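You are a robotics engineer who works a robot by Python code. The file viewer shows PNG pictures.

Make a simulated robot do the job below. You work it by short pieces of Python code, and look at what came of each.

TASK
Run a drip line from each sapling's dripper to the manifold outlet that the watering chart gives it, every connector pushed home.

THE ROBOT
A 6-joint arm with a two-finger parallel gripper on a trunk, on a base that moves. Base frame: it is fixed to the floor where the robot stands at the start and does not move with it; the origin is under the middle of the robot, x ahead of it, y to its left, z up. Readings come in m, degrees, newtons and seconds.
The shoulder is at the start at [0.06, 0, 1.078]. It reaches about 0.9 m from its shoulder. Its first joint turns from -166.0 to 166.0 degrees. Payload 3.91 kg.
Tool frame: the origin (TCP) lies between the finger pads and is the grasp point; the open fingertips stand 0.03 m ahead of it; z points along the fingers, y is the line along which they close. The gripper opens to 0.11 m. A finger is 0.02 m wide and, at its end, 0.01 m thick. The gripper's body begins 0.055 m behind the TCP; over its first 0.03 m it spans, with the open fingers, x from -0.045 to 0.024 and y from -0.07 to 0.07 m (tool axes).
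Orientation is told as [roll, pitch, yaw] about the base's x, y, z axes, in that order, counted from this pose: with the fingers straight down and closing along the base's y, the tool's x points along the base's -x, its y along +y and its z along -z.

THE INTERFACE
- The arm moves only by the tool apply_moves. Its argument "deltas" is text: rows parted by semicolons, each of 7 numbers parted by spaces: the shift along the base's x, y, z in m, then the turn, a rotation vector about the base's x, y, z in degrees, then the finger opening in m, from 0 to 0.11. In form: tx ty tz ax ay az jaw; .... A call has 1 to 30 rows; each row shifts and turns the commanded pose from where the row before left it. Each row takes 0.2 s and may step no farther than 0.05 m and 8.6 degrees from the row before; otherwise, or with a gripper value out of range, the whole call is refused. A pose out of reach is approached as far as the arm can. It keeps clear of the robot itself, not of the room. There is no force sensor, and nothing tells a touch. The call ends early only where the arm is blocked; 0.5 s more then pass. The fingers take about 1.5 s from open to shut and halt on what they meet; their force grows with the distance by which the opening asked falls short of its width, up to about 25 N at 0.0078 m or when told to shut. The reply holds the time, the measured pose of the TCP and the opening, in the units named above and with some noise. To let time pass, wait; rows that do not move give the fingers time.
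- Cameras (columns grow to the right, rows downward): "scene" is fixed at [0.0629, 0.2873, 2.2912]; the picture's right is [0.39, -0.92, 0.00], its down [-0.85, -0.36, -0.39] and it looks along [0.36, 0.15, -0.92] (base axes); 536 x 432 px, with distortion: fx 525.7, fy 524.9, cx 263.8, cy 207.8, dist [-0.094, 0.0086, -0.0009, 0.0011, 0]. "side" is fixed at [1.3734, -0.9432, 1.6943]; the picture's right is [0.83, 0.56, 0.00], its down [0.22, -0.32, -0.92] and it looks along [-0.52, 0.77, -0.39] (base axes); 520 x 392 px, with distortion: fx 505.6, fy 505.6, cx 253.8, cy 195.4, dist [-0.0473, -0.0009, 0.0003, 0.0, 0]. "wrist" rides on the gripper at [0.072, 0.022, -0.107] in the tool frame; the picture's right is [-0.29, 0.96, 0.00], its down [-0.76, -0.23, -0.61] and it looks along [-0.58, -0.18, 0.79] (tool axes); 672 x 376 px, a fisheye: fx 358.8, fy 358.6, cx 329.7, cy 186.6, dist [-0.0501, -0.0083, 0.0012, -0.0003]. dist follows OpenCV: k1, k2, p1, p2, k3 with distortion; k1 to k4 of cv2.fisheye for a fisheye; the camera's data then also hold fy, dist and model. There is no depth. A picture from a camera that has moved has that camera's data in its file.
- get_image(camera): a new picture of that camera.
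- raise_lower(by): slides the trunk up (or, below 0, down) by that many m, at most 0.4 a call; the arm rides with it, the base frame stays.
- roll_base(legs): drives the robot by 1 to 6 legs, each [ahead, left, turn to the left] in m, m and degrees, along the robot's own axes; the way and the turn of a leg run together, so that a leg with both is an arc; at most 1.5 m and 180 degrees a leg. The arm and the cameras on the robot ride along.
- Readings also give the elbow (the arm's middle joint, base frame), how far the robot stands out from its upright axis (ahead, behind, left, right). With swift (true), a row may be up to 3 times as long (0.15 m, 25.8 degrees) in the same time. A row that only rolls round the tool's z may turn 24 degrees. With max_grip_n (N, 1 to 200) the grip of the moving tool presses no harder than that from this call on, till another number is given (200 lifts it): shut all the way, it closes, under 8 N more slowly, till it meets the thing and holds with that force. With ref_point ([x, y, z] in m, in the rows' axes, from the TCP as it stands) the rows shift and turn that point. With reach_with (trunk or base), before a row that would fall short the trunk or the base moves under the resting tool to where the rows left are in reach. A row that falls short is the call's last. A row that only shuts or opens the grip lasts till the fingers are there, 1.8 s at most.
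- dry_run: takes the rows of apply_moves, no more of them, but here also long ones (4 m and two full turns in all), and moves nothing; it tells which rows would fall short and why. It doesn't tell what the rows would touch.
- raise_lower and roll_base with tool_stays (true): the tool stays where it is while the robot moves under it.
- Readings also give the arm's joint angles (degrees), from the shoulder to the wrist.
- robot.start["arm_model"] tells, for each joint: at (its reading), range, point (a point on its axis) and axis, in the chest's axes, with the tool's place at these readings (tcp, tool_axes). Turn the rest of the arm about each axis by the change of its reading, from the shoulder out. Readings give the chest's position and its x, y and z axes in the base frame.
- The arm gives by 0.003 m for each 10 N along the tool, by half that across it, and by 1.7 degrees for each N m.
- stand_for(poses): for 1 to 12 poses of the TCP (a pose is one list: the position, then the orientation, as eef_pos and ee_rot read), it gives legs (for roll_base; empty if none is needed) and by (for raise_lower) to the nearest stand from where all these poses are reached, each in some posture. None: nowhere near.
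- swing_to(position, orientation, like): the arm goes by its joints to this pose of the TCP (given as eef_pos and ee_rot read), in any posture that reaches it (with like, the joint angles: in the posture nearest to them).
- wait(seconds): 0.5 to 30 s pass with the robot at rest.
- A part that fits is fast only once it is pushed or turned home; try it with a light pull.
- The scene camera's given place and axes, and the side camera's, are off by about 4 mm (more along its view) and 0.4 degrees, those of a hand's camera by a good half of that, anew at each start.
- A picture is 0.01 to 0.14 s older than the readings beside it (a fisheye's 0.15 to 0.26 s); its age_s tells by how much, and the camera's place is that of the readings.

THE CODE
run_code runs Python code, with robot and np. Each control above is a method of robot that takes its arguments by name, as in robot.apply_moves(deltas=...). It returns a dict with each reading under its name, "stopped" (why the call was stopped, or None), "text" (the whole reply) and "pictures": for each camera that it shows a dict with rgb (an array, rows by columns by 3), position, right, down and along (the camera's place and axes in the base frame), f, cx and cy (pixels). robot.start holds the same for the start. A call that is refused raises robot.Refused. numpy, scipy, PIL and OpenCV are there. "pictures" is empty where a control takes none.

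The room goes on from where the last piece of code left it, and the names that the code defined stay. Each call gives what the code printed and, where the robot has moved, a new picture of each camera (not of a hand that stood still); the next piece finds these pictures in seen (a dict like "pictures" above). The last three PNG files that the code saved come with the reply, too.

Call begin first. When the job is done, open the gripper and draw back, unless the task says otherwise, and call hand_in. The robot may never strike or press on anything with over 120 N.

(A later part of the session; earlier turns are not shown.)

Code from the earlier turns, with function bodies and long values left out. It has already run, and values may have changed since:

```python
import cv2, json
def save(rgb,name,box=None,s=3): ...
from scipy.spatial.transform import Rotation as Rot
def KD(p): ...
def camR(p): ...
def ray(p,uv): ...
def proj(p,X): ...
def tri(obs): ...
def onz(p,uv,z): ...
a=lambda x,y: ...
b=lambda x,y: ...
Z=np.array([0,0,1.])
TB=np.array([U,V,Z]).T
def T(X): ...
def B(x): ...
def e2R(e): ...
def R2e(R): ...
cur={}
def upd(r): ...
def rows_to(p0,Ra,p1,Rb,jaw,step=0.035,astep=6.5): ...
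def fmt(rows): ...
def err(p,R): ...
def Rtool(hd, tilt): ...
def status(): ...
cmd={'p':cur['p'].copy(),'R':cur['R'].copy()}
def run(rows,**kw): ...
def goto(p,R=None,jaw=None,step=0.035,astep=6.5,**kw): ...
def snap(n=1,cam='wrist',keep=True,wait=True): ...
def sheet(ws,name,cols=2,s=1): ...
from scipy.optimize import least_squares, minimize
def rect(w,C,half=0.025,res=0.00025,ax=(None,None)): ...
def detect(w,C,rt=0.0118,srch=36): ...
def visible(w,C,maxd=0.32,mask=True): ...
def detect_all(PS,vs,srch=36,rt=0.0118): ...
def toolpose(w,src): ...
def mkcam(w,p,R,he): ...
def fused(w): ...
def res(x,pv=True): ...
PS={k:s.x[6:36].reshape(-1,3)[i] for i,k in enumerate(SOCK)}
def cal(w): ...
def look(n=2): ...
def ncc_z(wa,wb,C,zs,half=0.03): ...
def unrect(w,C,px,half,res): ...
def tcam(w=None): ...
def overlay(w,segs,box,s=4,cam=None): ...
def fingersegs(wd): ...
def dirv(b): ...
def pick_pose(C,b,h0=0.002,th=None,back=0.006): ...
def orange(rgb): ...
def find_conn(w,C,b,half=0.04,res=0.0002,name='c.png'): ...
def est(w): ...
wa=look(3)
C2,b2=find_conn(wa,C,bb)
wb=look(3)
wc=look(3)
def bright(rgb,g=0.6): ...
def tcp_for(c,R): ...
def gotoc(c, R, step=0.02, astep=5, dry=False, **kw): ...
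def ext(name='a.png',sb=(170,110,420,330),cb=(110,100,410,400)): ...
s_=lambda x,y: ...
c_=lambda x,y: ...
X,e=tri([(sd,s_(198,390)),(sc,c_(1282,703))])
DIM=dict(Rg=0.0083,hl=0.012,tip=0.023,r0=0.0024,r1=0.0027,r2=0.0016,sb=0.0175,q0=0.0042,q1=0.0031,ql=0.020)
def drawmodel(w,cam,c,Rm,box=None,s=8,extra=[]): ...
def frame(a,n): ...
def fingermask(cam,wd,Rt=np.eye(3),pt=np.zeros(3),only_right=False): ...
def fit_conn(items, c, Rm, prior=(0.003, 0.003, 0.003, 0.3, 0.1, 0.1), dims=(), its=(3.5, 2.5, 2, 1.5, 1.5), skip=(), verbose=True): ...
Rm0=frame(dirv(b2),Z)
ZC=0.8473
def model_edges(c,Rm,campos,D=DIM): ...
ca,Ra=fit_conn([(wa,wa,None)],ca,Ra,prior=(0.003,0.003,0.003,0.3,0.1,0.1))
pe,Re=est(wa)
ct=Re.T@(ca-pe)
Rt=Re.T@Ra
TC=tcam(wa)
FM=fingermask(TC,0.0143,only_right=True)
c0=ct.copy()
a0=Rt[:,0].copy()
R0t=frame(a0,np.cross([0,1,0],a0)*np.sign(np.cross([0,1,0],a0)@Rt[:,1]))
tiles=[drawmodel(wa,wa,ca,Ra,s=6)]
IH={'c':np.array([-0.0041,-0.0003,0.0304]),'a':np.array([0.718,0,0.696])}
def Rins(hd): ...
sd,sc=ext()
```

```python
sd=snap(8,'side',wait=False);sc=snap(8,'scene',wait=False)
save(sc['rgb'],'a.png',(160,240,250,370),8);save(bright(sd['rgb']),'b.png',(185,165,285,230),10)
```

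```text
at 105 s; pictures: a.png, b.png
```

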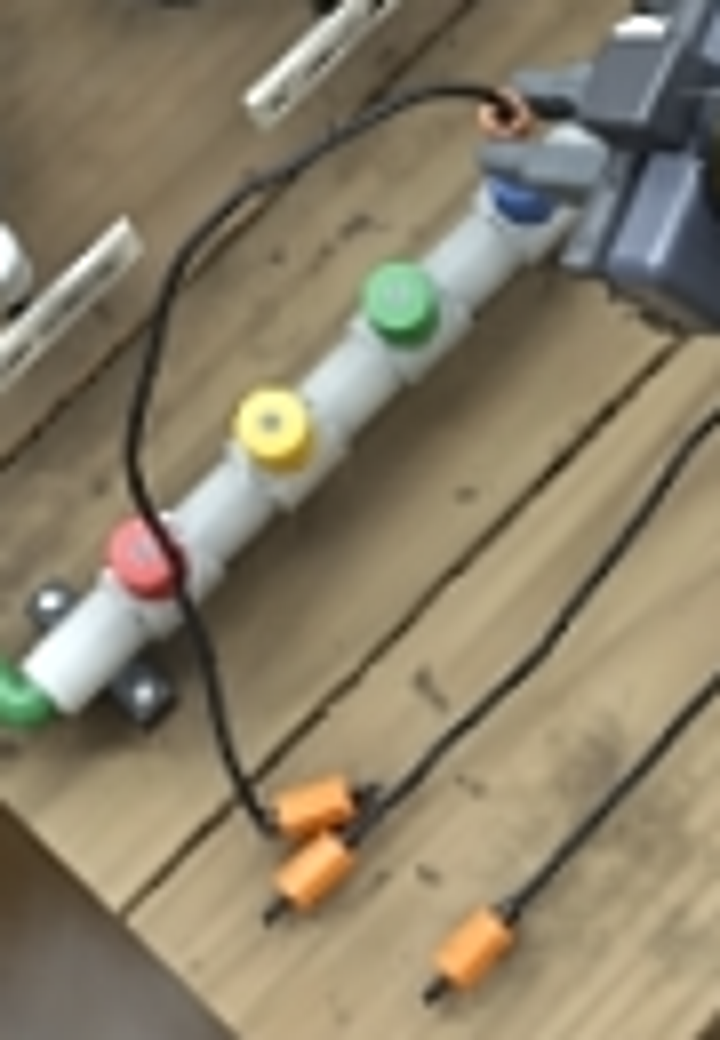

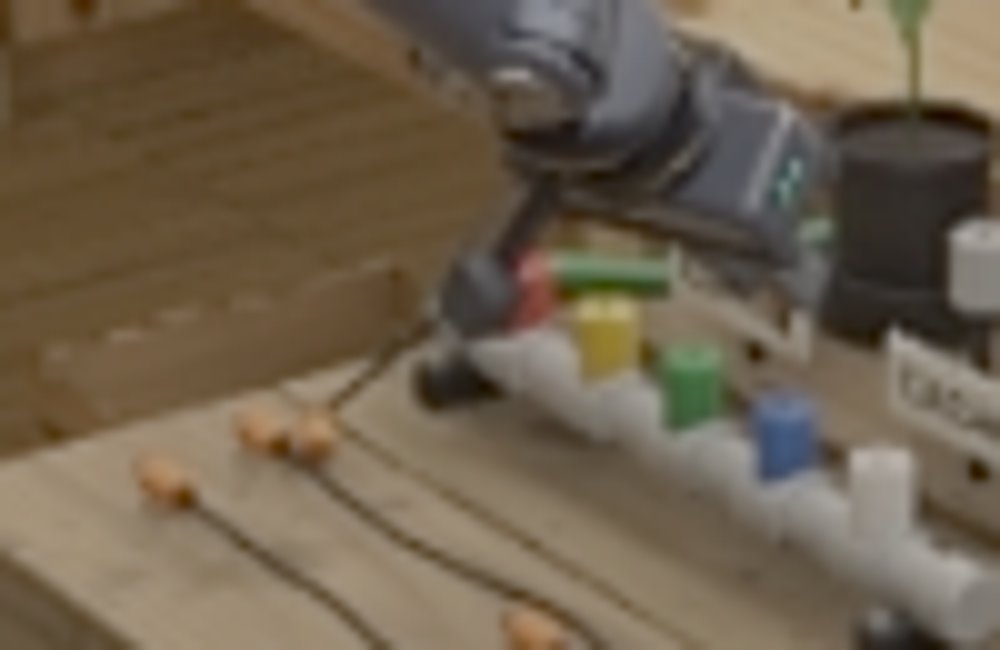

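```python
gotoc(B([0.27,0.20,1.05]),Rtool(130,25),step=0.015,astep=4)
gotoc(B([0.22,0.13,1.19]),Rtool(170,0),step=0.015,astep=4)
gotoc(B([0.19,0.08,1.21]),Rtool(190,0),step=0.012,astep=4)
upd(robot.wait(seconds=3));sd,sc=ext(sb=(150,90,400,330));status()
```

```text
t 115.1 tcp(table) [0.1934 0.0816 1.2386] rot [0.4, 0.0, 170.0] w 0.0143 q [-23.9, 31.2, 0.0, 47.1, 0.0, 102.1, -75.0]
at 115 s; pictures: scene, wrist, side, a.png
```

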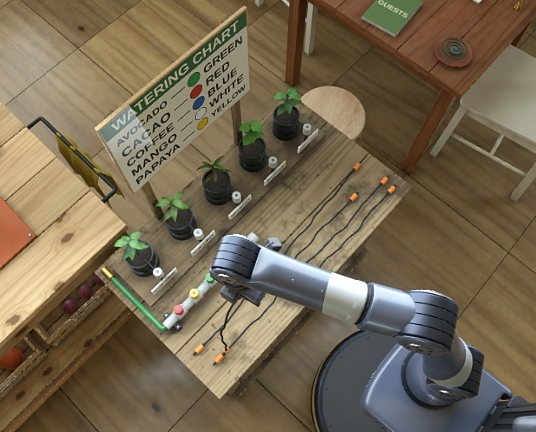

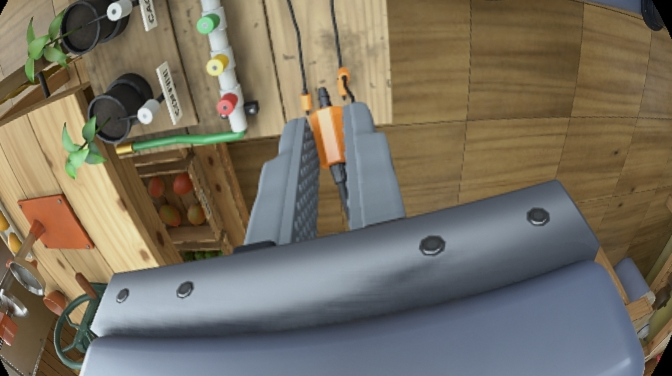

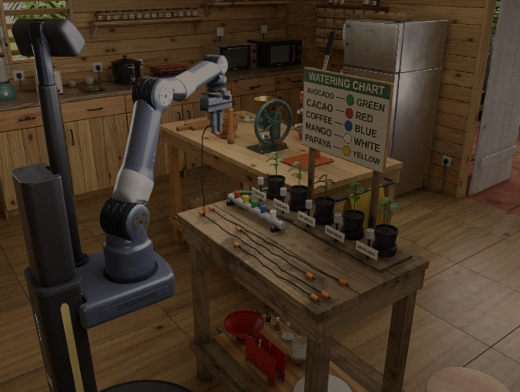

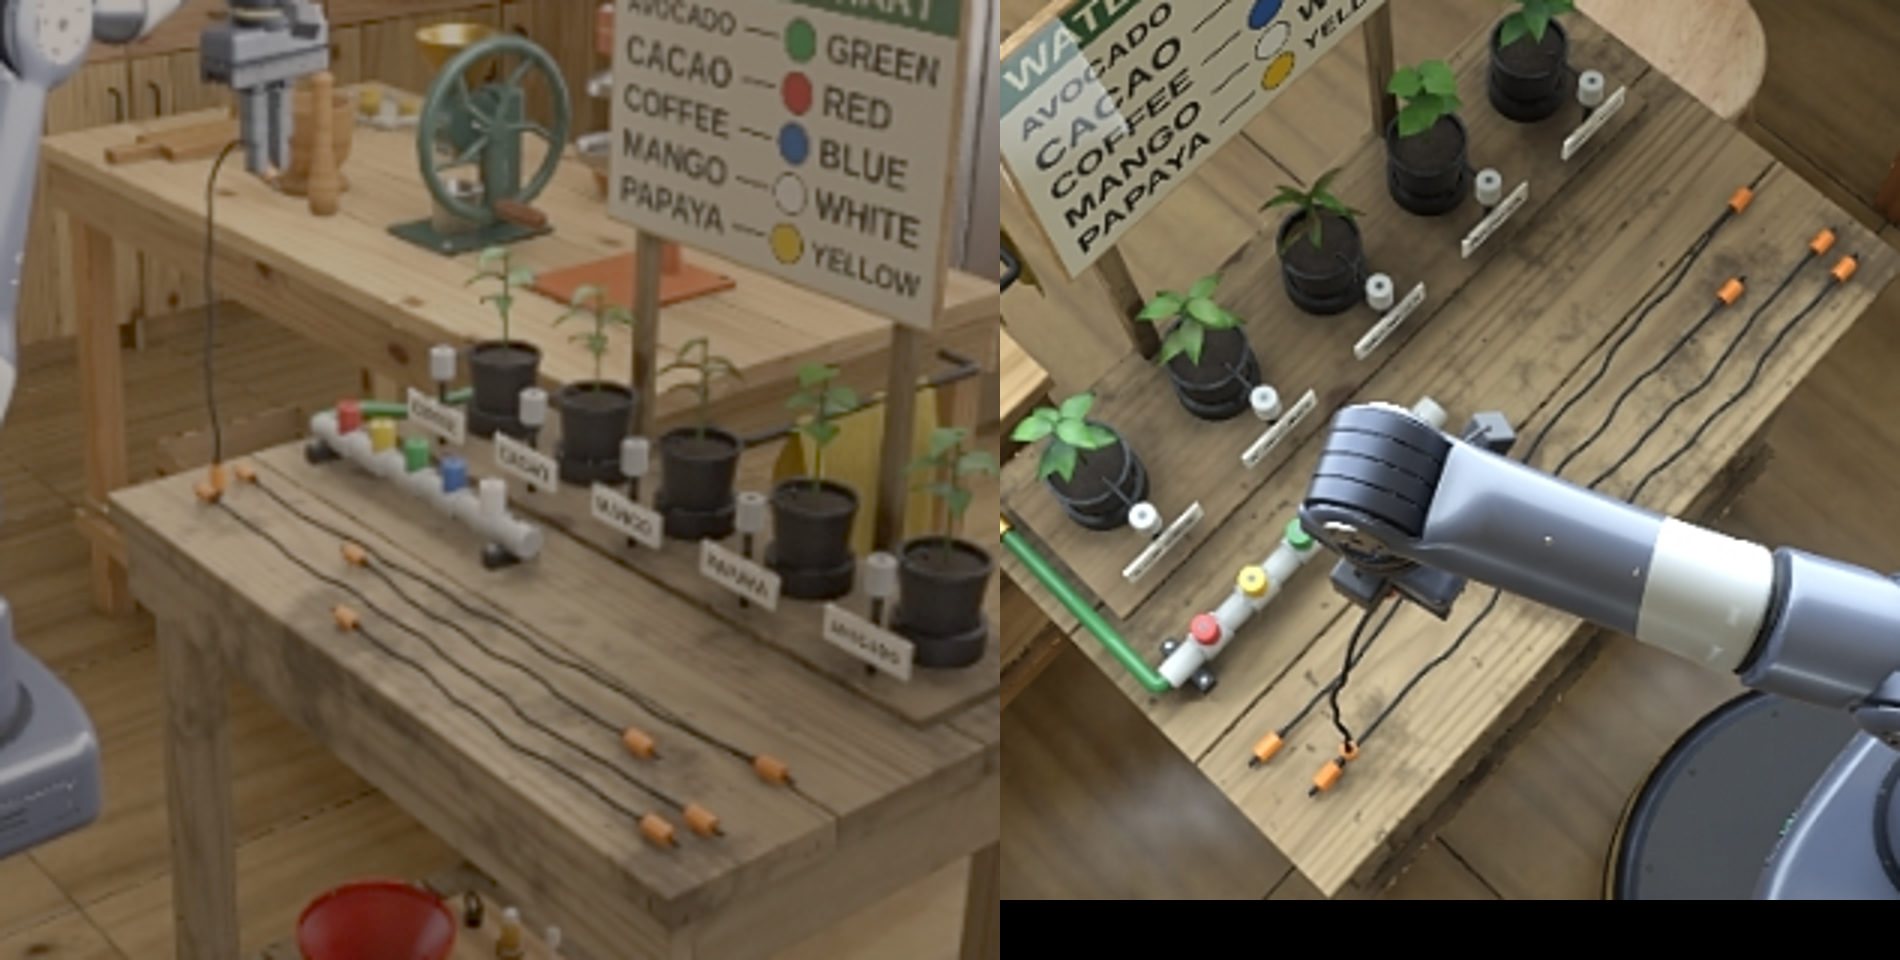

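```python
s_=lambda x,y:(150+(x+.5)/4-.5,90+(y+.5)/4-.5)
X,e=tri([(sd,s_(217,478)),(sc,c_(1348,750))]);print('free end',T(X),e)
t=T(X);dv=0.028-t[1];dz=0.864-t[2];print(dv,dz)
gotoc(B([0.185,0.08+dv,1.21]),Rtool(190,0),step=0.006)
upd(robot.wait(seconds=3))
gotoc(B([0.19,0.08+dv,1.21+dz]),Rtool(190,0),step=0.006)
gotoc(B([0.24,0.085+dv,1.21+dz-0.02]),Rtool(190,0),step=0.01)
gotoc(B([0.30,0.10+dv,1.21+dz-0.06]),Rtool(190,0),step=0.01)
gotoc(B([0.33,0.14+dv,1.21+dz-0.12]),Rtool(185,5),step=0.01)
sd,sc=ext(sb=(150,90,400,330));status()
```

```text
free end [0.0997 0.0694 0.8761] [0.3, 0.4]
-0.04137170690634254 -0.012069857794341776
t 127.5 tcp(table) [0.3349 0.0994 1.1054] rot [0.0, -5.0, 165.2] w 0.0143 q [-5.2, 28.9, 0.0, 73.1, 5.2, 77.8, -90.0]
at 128 s; pictures: scene, wrist, side, a.png
```

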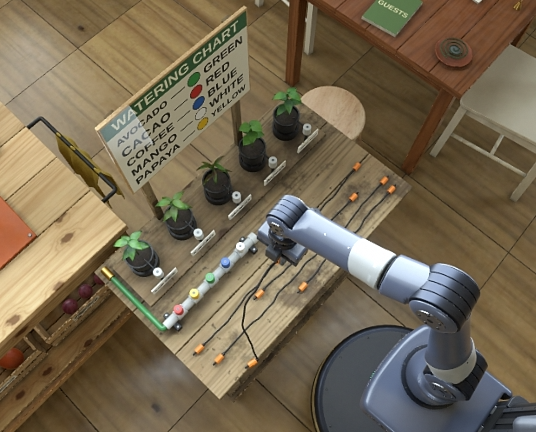

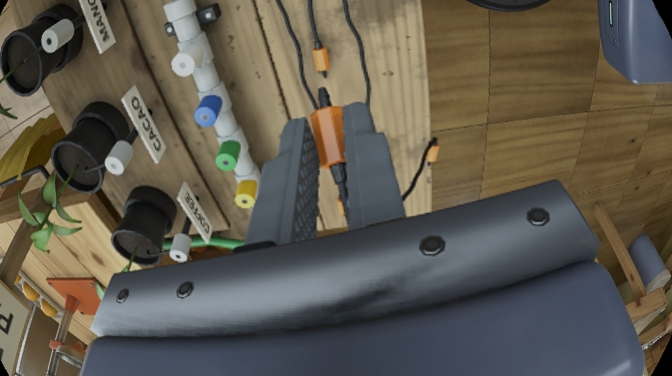

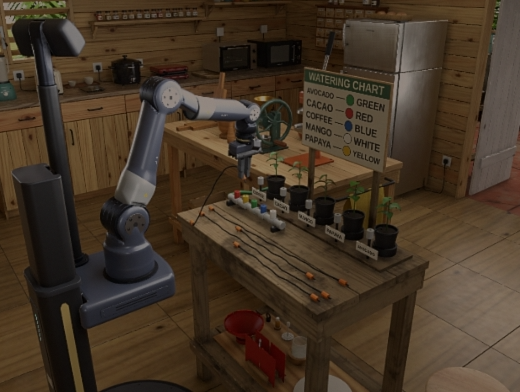

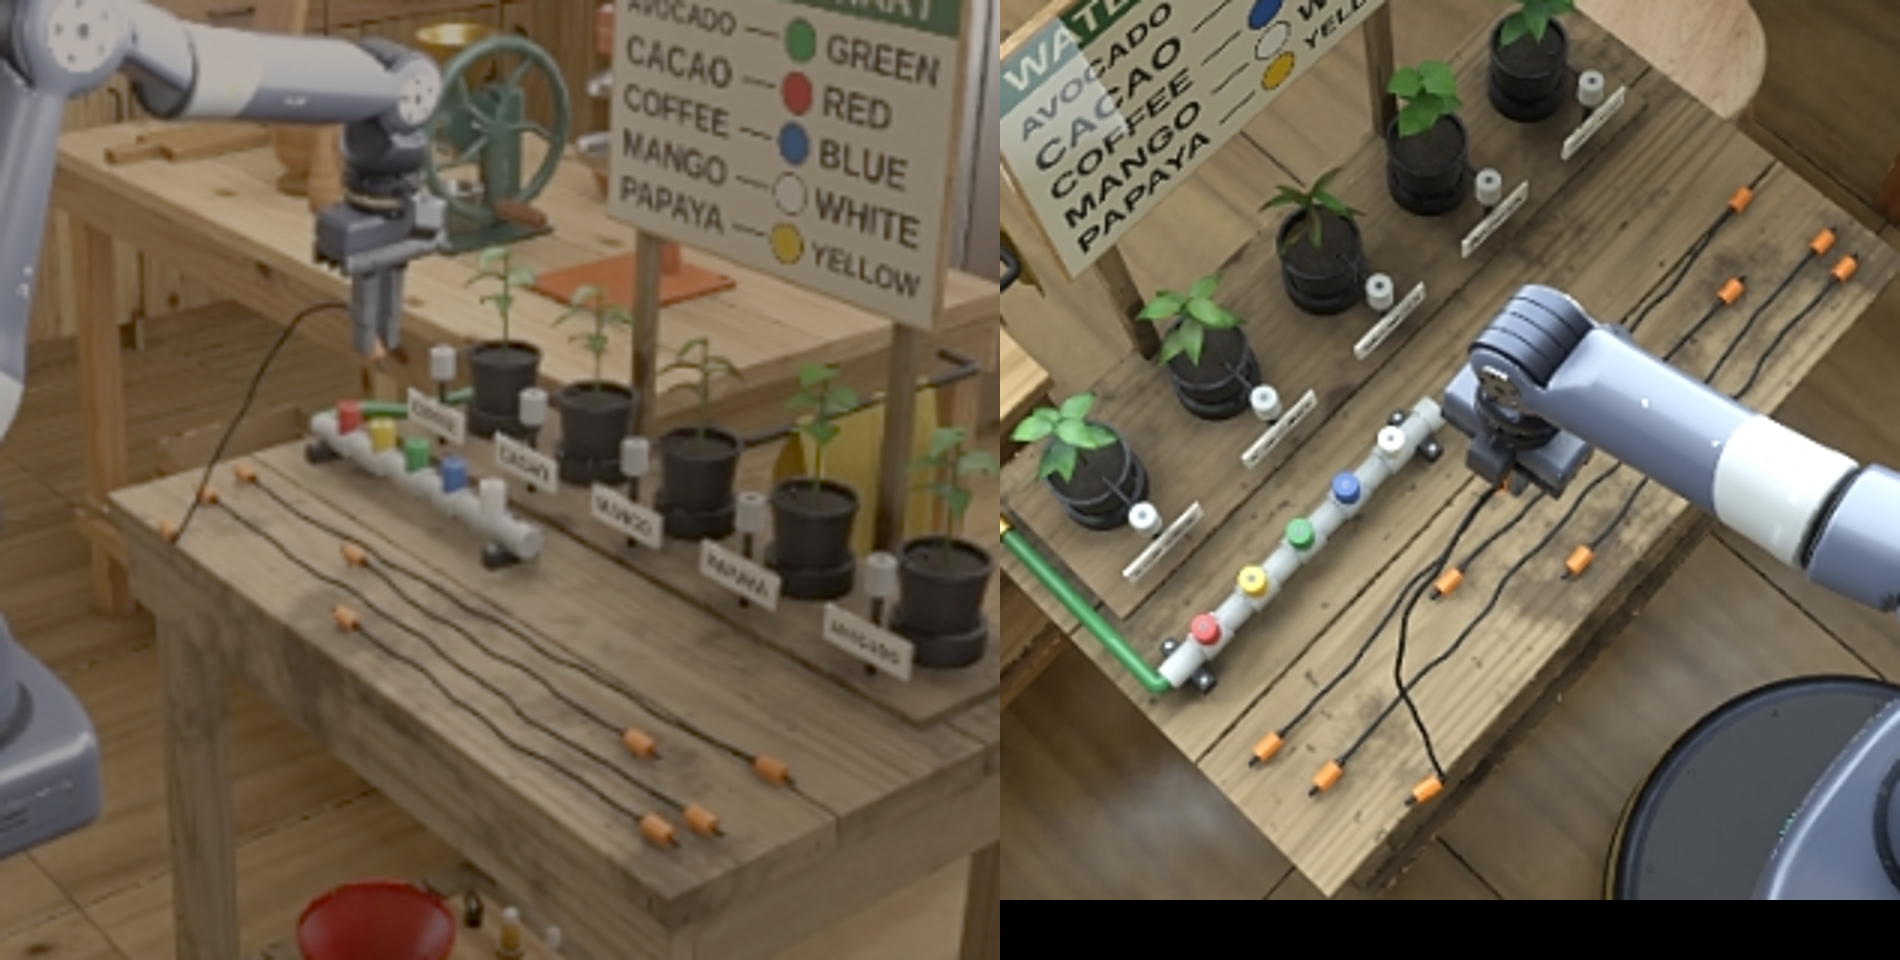

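```python
gotoc(B([0.31,0.17,1.06]),Rtool(170,10),step=0.008,astep=3)
gotoc(B([0.29,0.225,1.04]),Rtool(150,20),step=0.008,astep=3)
sd,sc=ext(sb=(150,90,400,330));status()
```

```text
t 132.8 tcp(table) [0.3003 0.2187 1.066 ] rot [0.1, -20.0, 130.2] w 0.0143 q [-3.2, 44.1, 0.0, 58.2, 17.9, 67.0, -61.3]
at 133 s; pictures: scene, wrist, side, a.png
```

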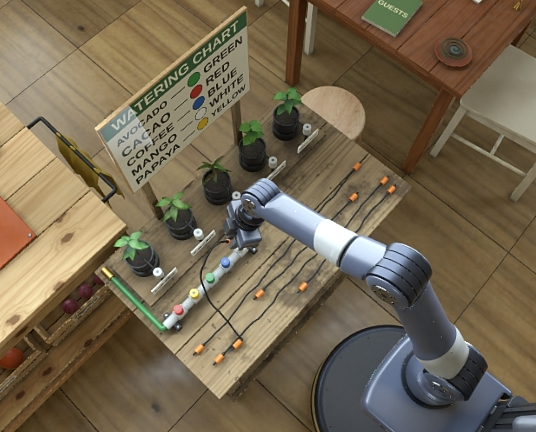

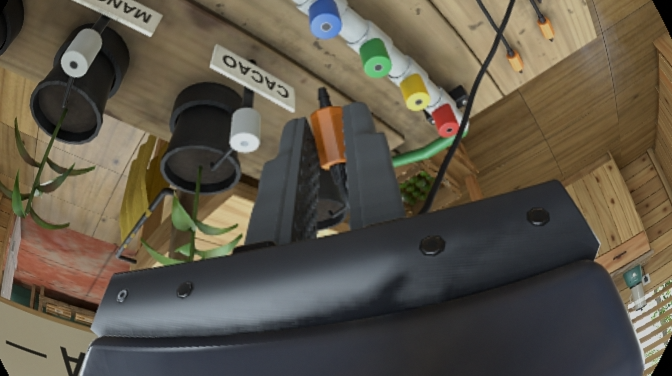

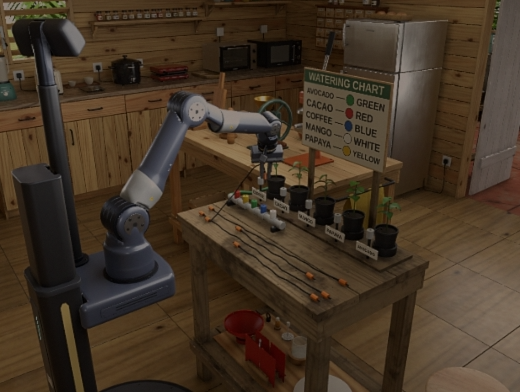

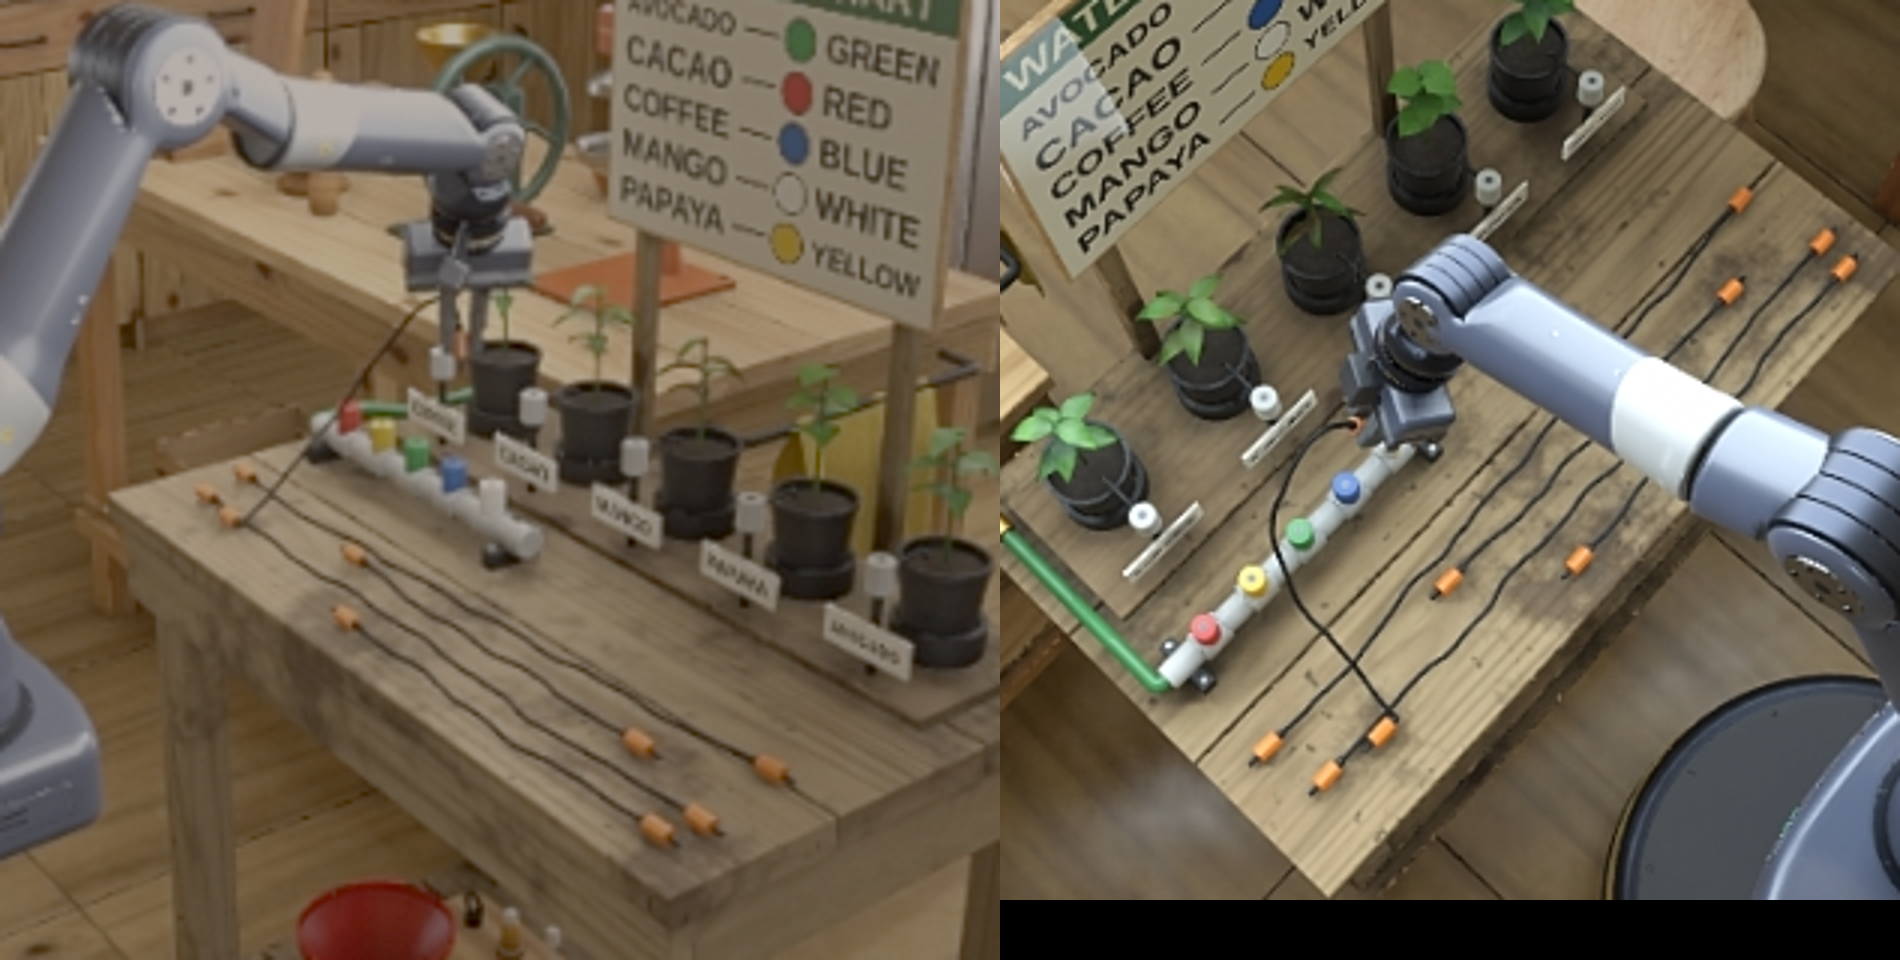

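```python
gotoc(B([0.27,0.14,1.13]),Rtool(170,5),step=0.012,astep=3)
gotoc(B([0.24,0.08,1.22]),Rtool(180,-5),step=0.012,astep=3)
gotoc(B([0.24,0.08,1.245]),Rtool(180,-5),step=0.012,astep=3)
gotoc(B([0.40,0.17,1.23]),Rtool(180,-5),step=0.01,astep=3)
upd(robot.wait(seconds=3))
sd,sc=ext(sb=(150,90,400,330));status()
```

```text
t 146.2 tcp(table) [0.3995 0.1722 1.2584] rot [0.3, 4.9, 160.3] w 0.0143 q [-1.2, 41.0, 0.0, 28.2, -5.3, 111.0, -89.7]
at 146 s; pictures: scene, wrist, side, a.png
```

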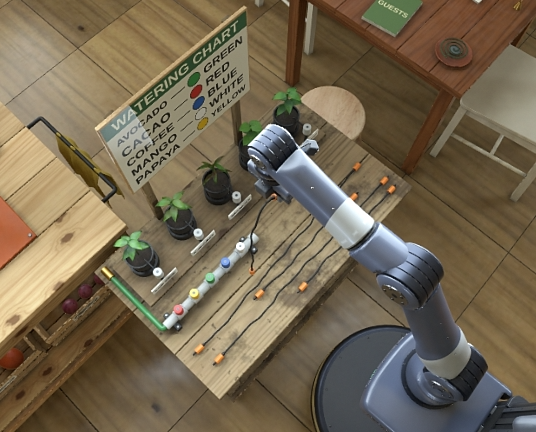

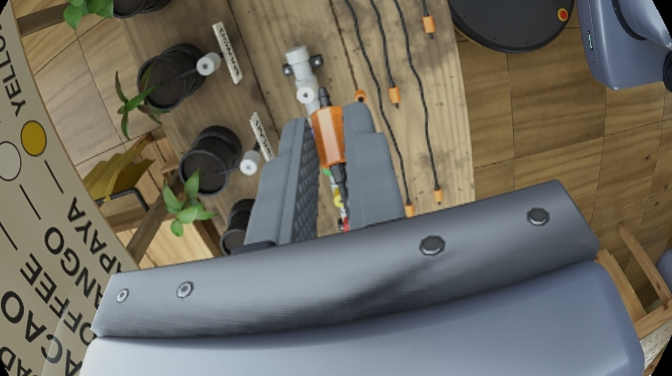

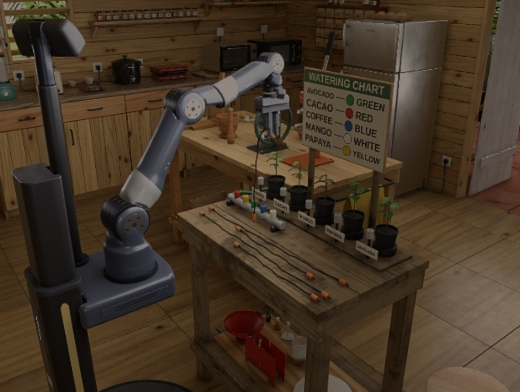

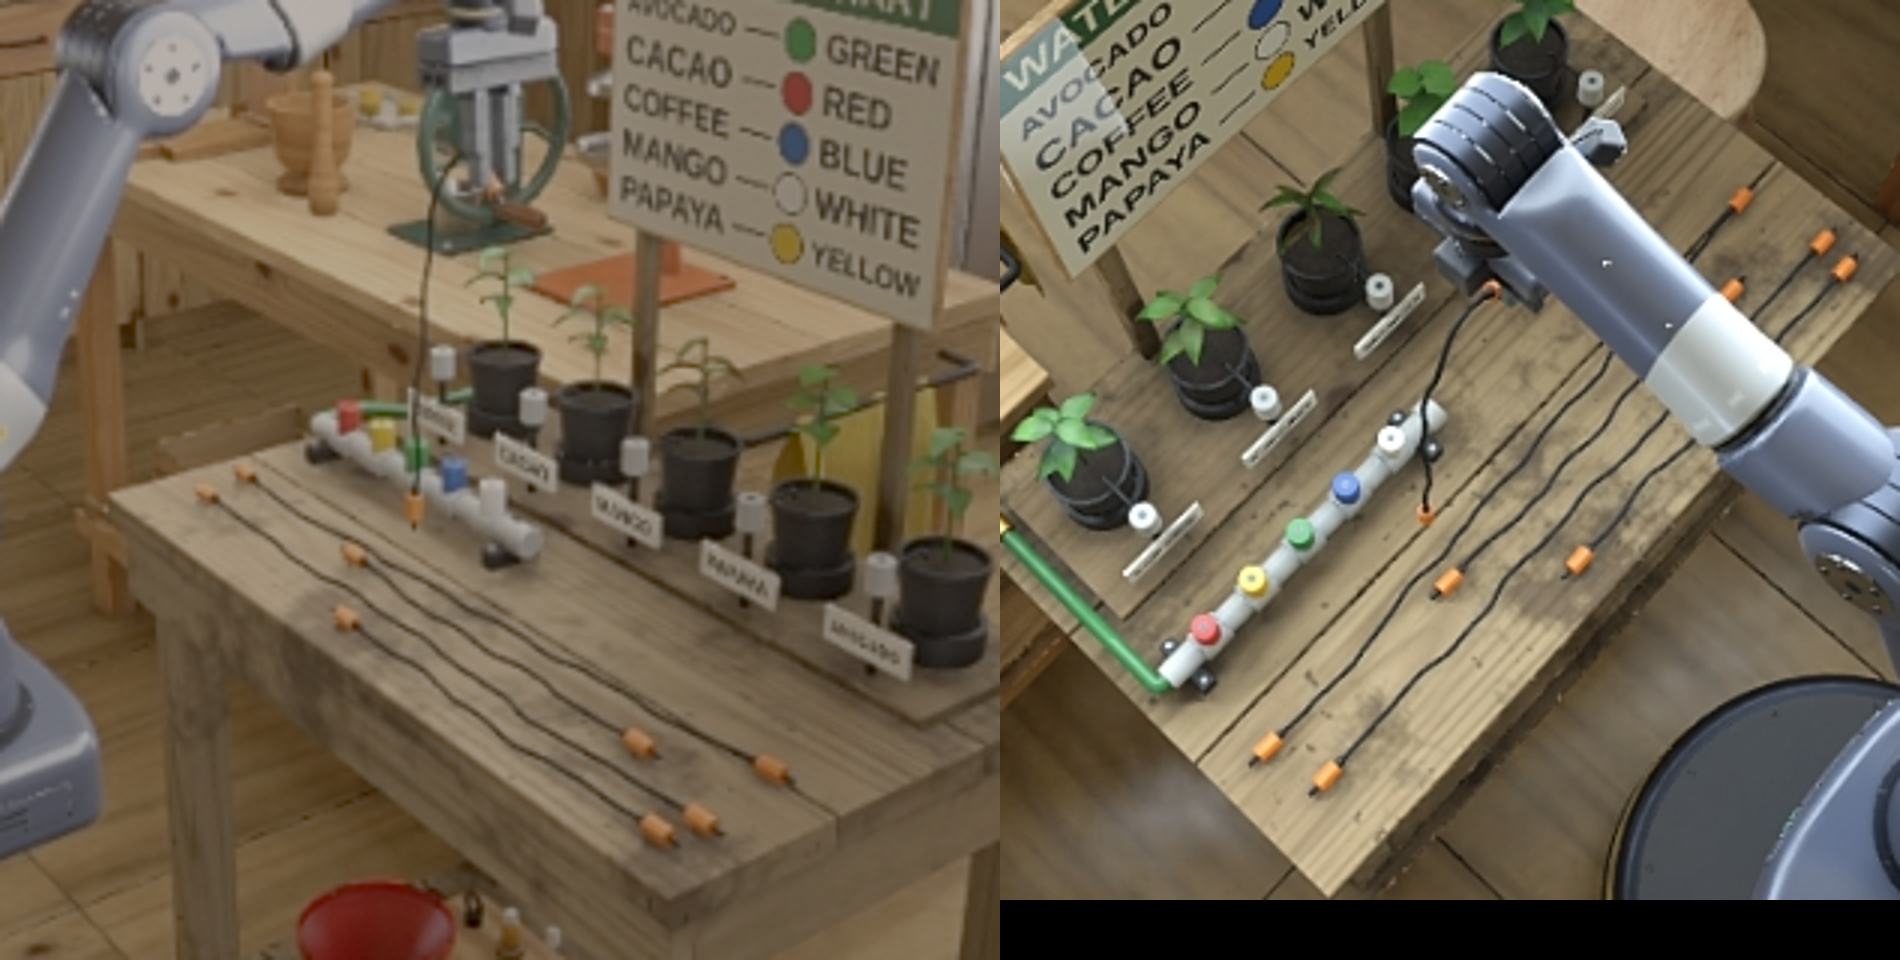

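```python
def path(L,step=0.012,astep=3):
    for x,h,t in L:
        r=gotoc(B(x),Rtool(h,t),step=step,astep=astep)
        if r is None or r['stopped']: print('halt at',x);return False
    return True
ok=path([([0.47,0.195,1.205],175,-5)],0.007)
if ok:
    upd(robot.wait(seconds=2))
    ok=path([([0.48,0.20,1.19],178,-5),([0.54,0.205,1.165],180,-10),([0.62,0.21,1.115],180,-20),([0.70,0.21,1.03],180,-30),([0.77,0.215,0.92],180,-40),([0.80,0.215,0.865],180,-45)])
sd,sc=ext(sb=(150,90,400,330));status()
```

```text
t 163.0 tcp(table) [0.779  0.2142 0.889 ] rot [0.4, 44.7, 160.6] w 0.0143 q [22.7, 73.0, 0.0, 44.0, -51.8, 56.5, -84.4]
at 163 s; pictures: scene, wrist, side, a.png
```

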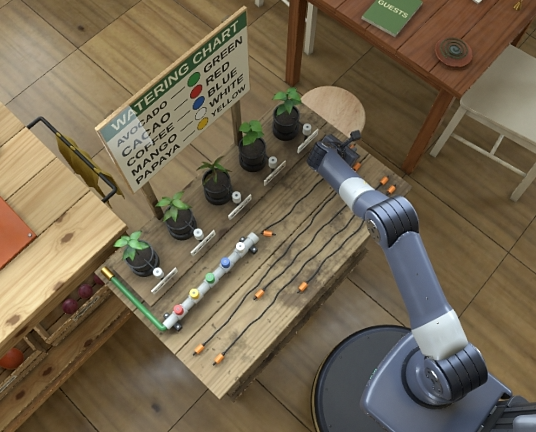

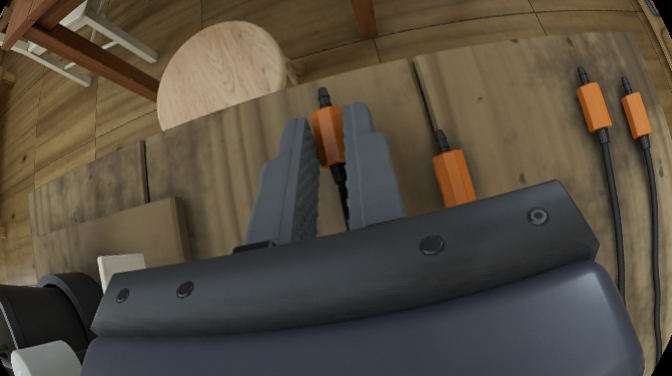

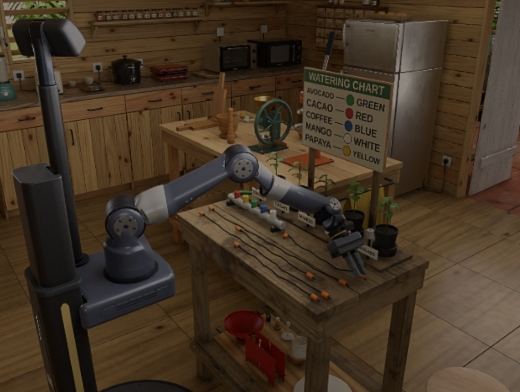

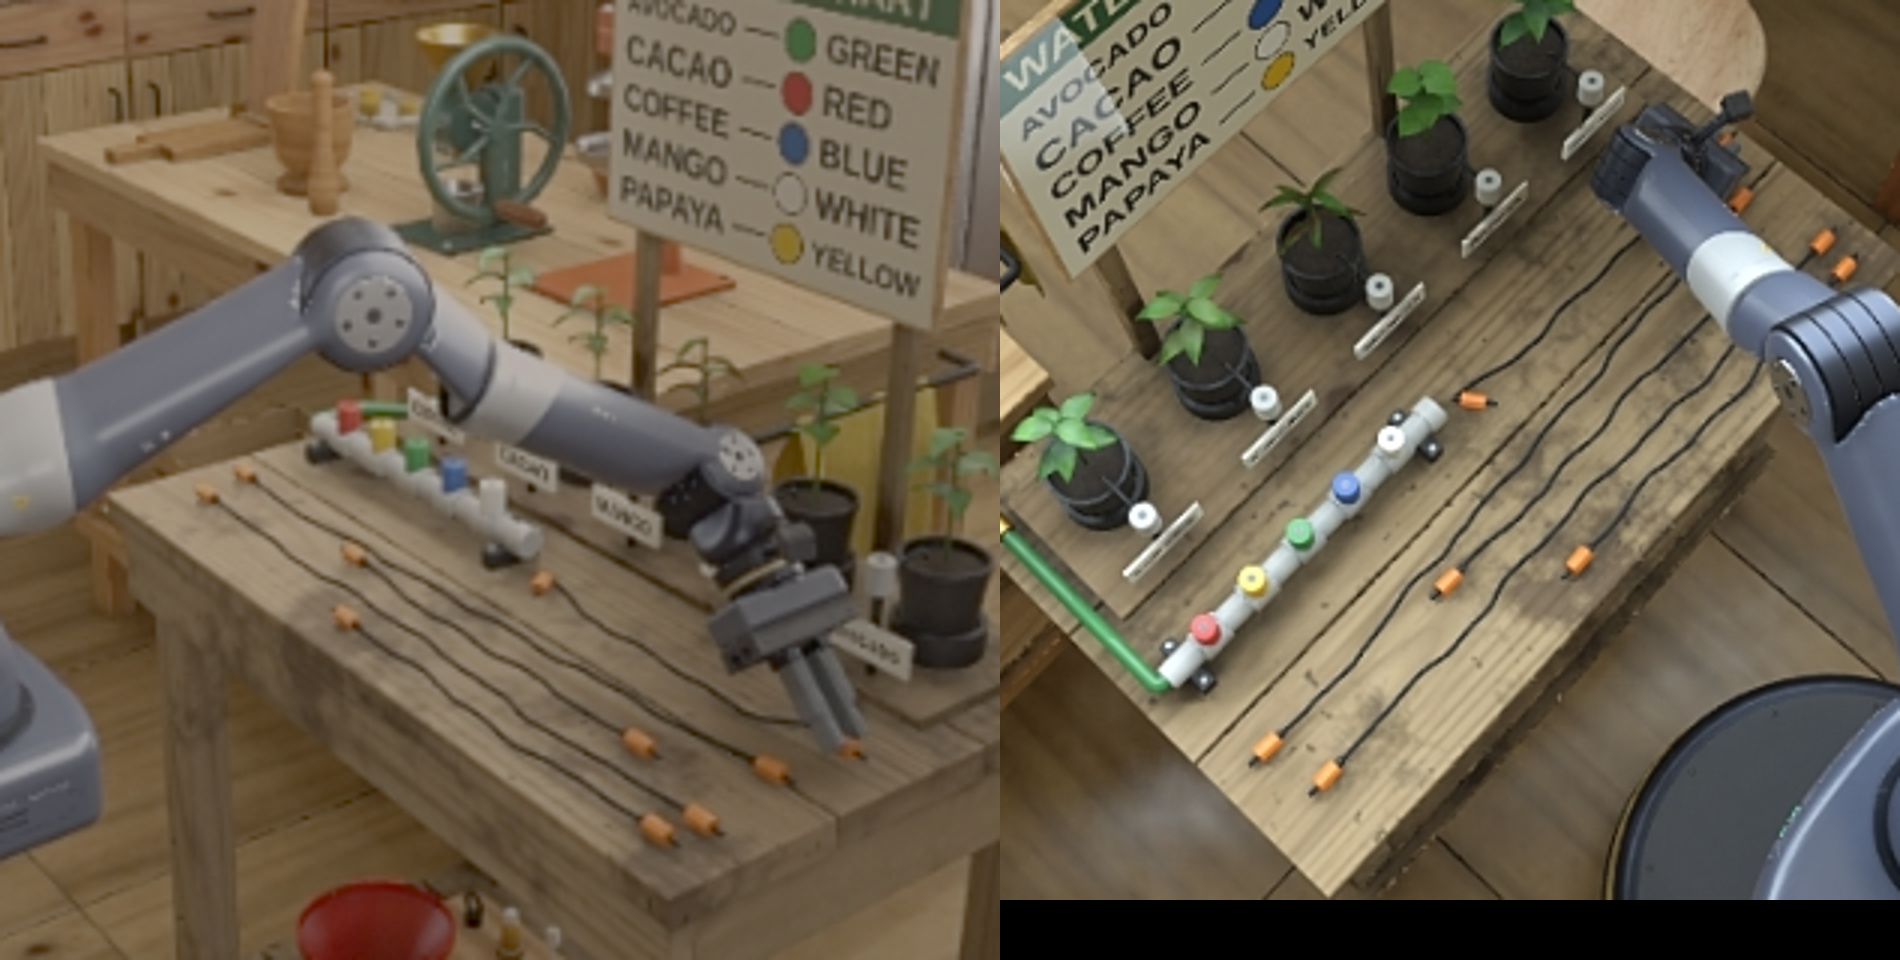

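```python
ok=path([([0.875,0.21,0.865],180,-45)],0.007)
sc=snap(8,'scene');save(sc['rgb'],'a.png',(230,160,350,270),8);status()
```

```text
t 166.7 tcp(table) [0.8543 0.2108 0.8872] rot [0.4, 44.7, 160.6] w 0.0143 q [29.0, 78.1, 0.0, 32.8, -48.8, 56.0, -94.4]
at 167 s; pictures: scene, wrist, side, a.png
```

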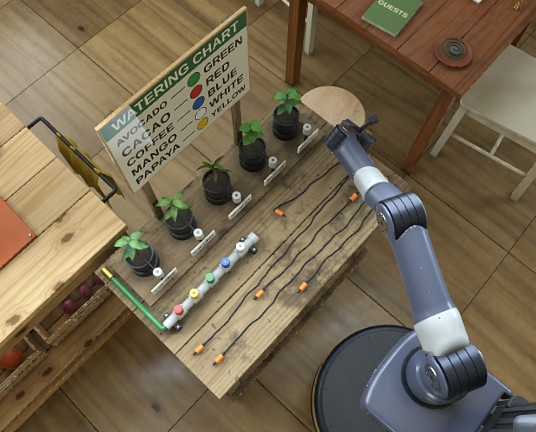

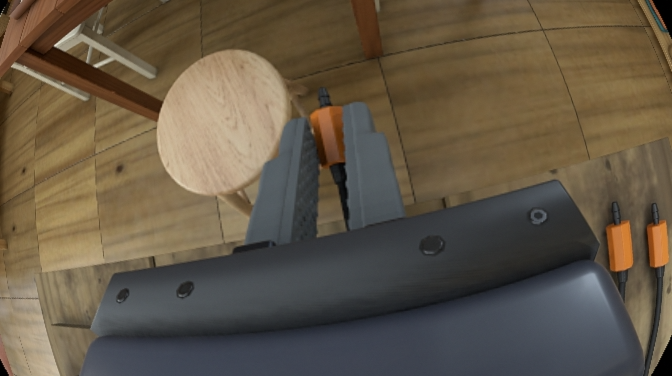

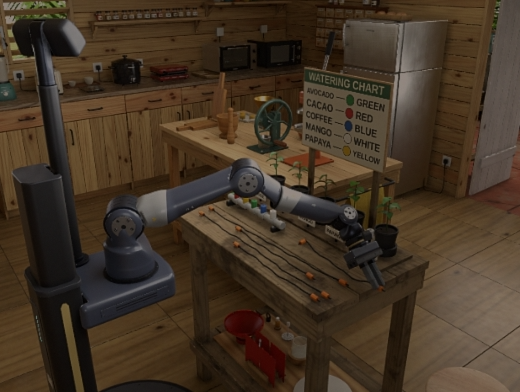

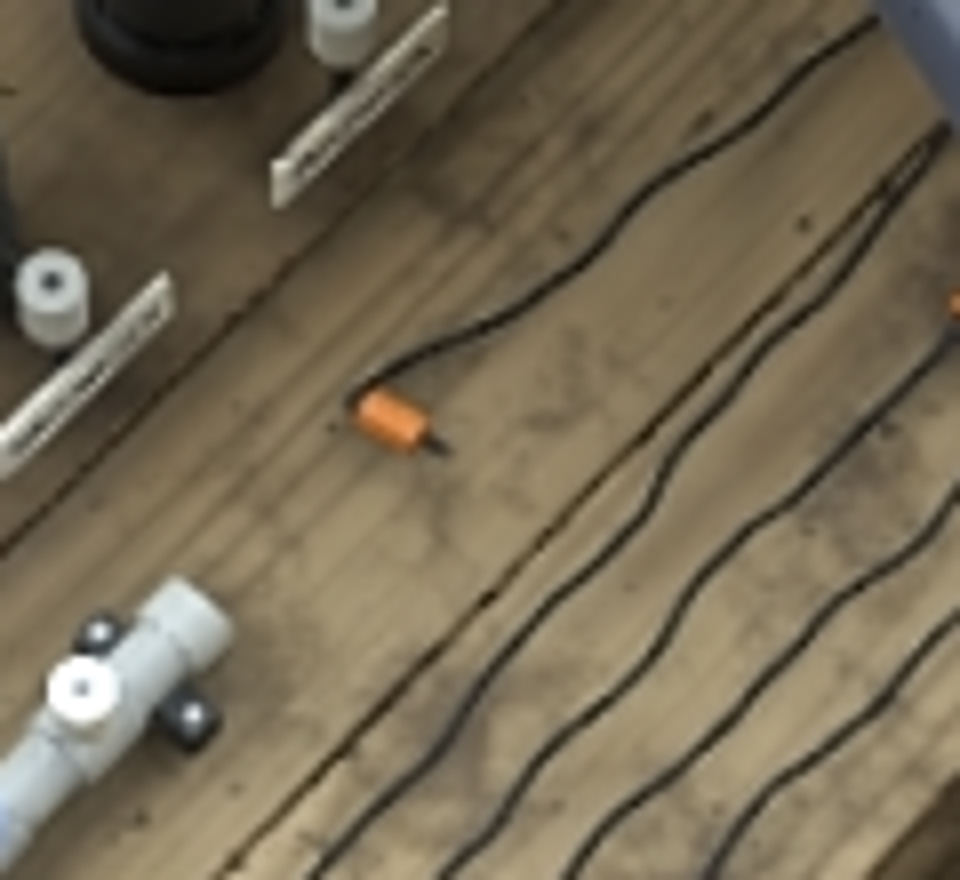

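```python
ok=path([([0.875,0.21,0.89],180,-45),([0.80,0.215,0.89],180,-45),([0.795,0.215,0.8495],180,-45)],0.008)
cur['jaw']=0.03;run([[0,0,0,0,0,0,0.03]])
goto(cmd['p']+Z*0.05,step=0.015)
goto(B([0.62,0.17,1.0]),Rtool(140,-15),jaw=0.05)
goto(B([0.47,0.20,0.97]),Rtool(105,-15))
w=look(3)
sc=snap(8,'scene');status()
save(w['rgb'],'a.png',(150,0,550,250),3)
```

```text
t 179.3 tcp(table) [0.4677 0.2003 0.9688] rot [0.1, 15.1, 85.2] w 0.0504 q [5.8, 60.8, 0.0, 44.0, -4.9, 89.2, -19.1]
at 179 s; pictures: scene, wrist, side, a.png
```

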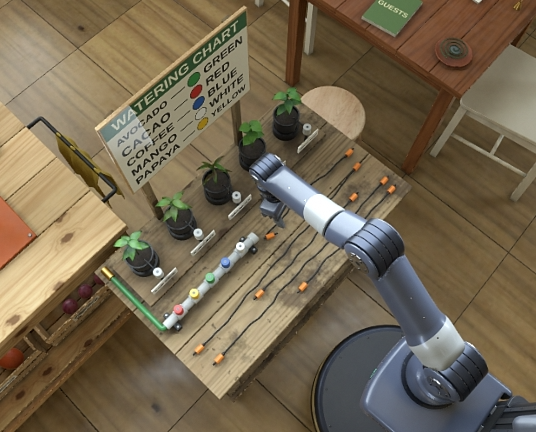

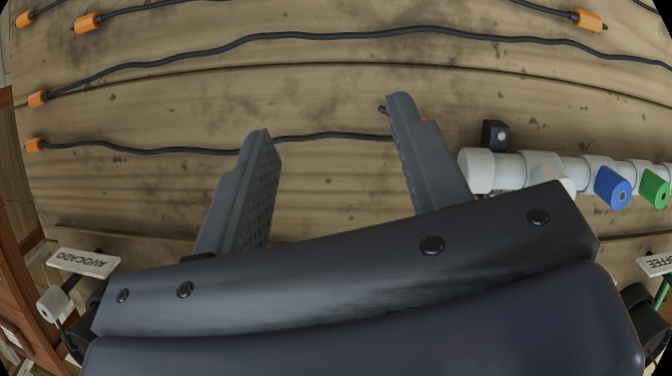

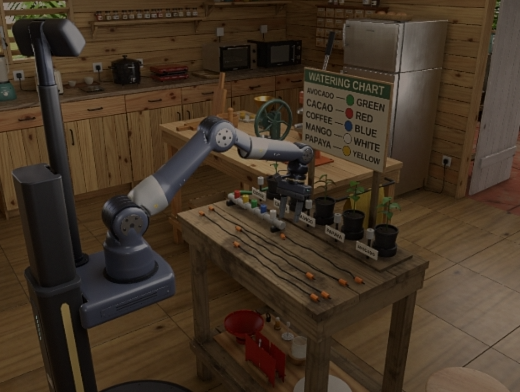

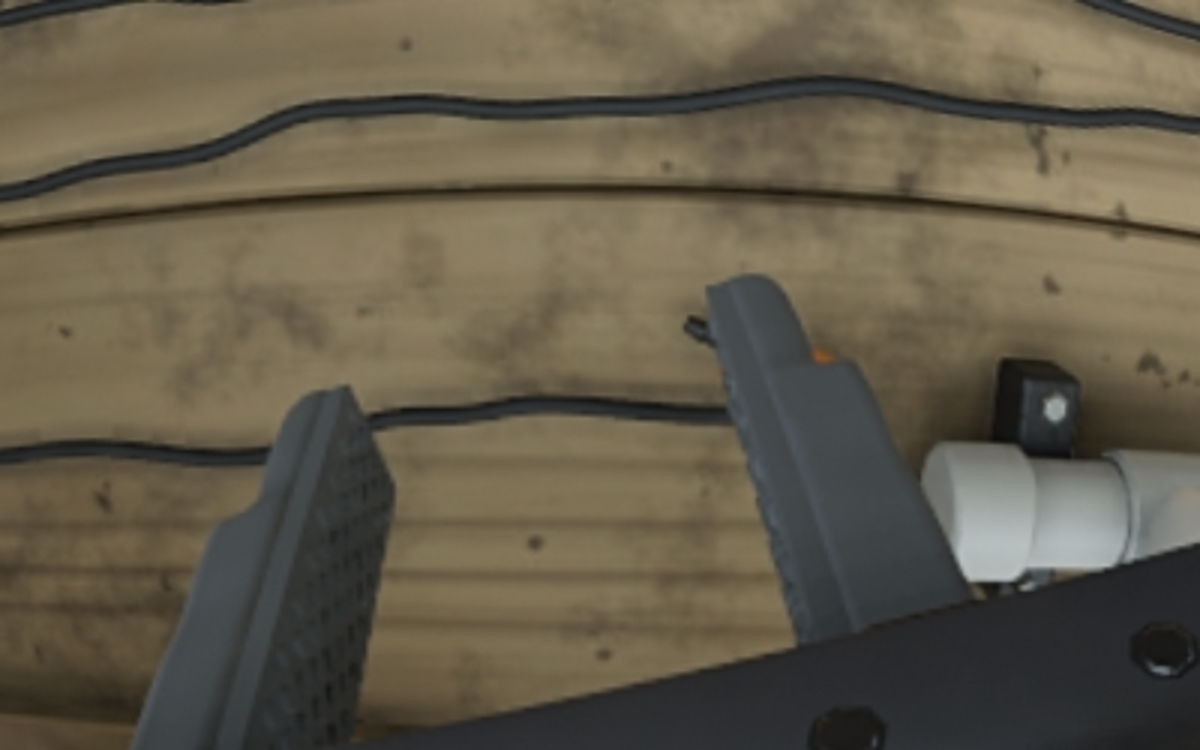

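```python
goto(B([0.415,0.20,0.96]),Rtool(140,-25),jaw=0.06)
w=look(3)
C=B([0.415,0.2,ZC]);C,bb=find_conn(w,C,-35)
```

```text
conn [0.4226 0.2085 0.8473] head -24.75 width 17.1 len 25.7
at 181 s; pictures: scene, wrist, side, c.png
```

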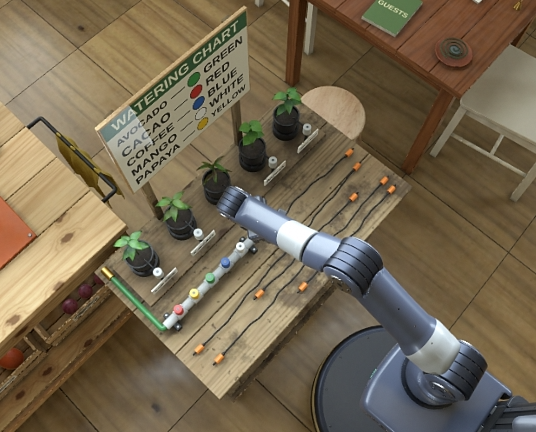

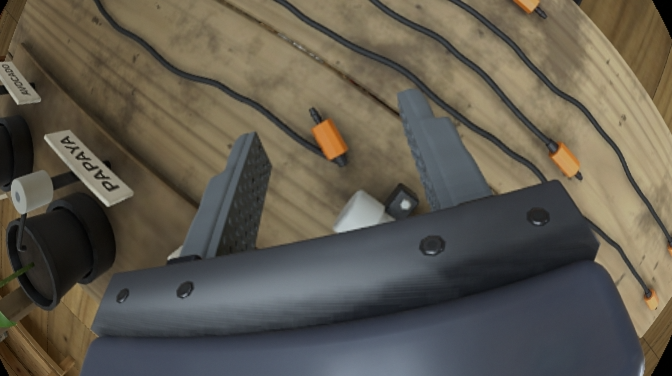

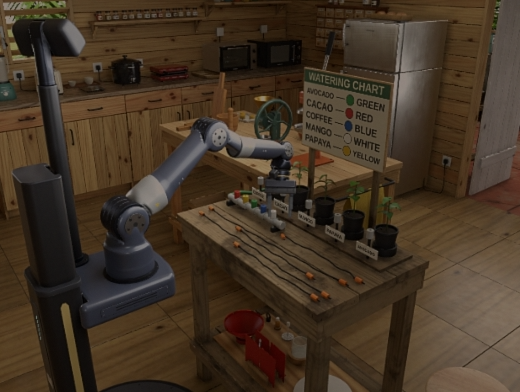

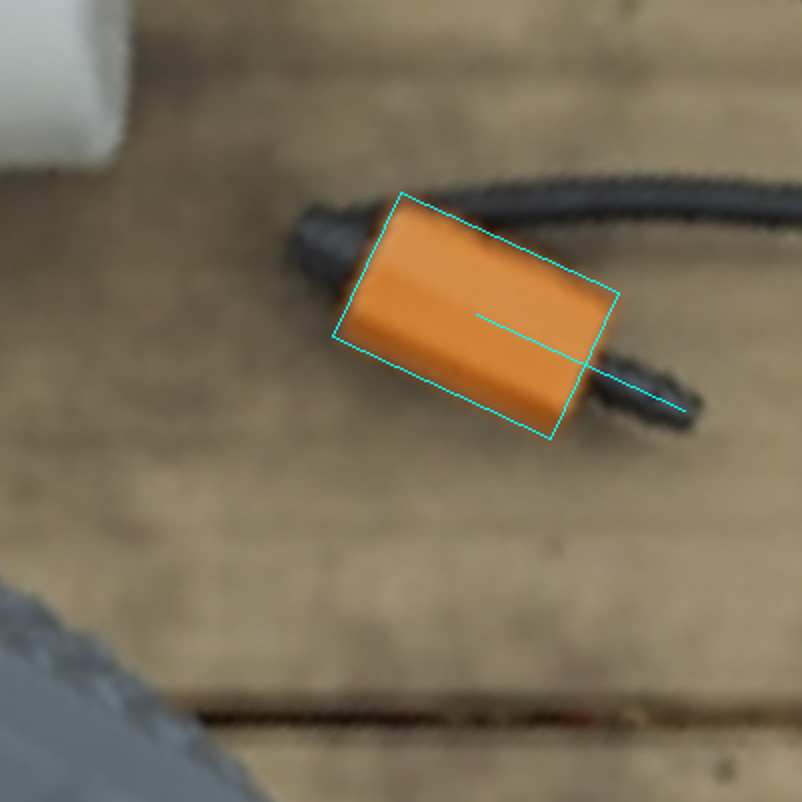

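```python
def servo(p,R,tol=0.0007,n=3,step=0.008,gain=0.7):
    goto(p+cur.get('off',np.zeros(3))*0,R,step=step)
    for i in range(n):
        w=look(2);pe,Re=est(w);e=p-pe
        if np.linalg.norm(e)<tol or i==n-1: break
        goto(cmd['p']+gain*e,Rot.from_rotvec(0.7*Rot.from_matrix(R@Re.T).as_rotvec()).as_matrix()@cmd['R'],step=step)
    print('servo err',-e@TB*1000,Rot.from_matrix(Re@R.T).as_rotvec(degrees=True)@TB)
    return w
R=Rtool(bb+180,0);p=C+dirv(bb)*0.004;p[2]=0.8462+0.03
goto(p+Z*0.04,R,jaw=0.032)
w=servo(p+Z*0.012,R)
goto(cmd['p']-Z*0.012,step=0.006);wa=look(2)
cur['jaw']=0;run([[0,0,0,0,0,0,0]],max_grip_n=15);wb=look(2);status()
sheet([overlay(x,[],(250,60,430,220),3) for x in (w,wa,wb)],'a.png',cols=3)
```

```text
servo err [-0.3919 -0.1979 -0.5401] [0.041  0.0836 0.0543]
t 189.6 tcp(table) [0.4259 0.2066 0.8759] rot [0.1, 0.1, 135.2] w 0.0146 q [3.3, 60.9, 0.0, 60.4, 0.0, 58.8, -67.5]
at 190 s; pictures: scene, wrist, side, a.png
```

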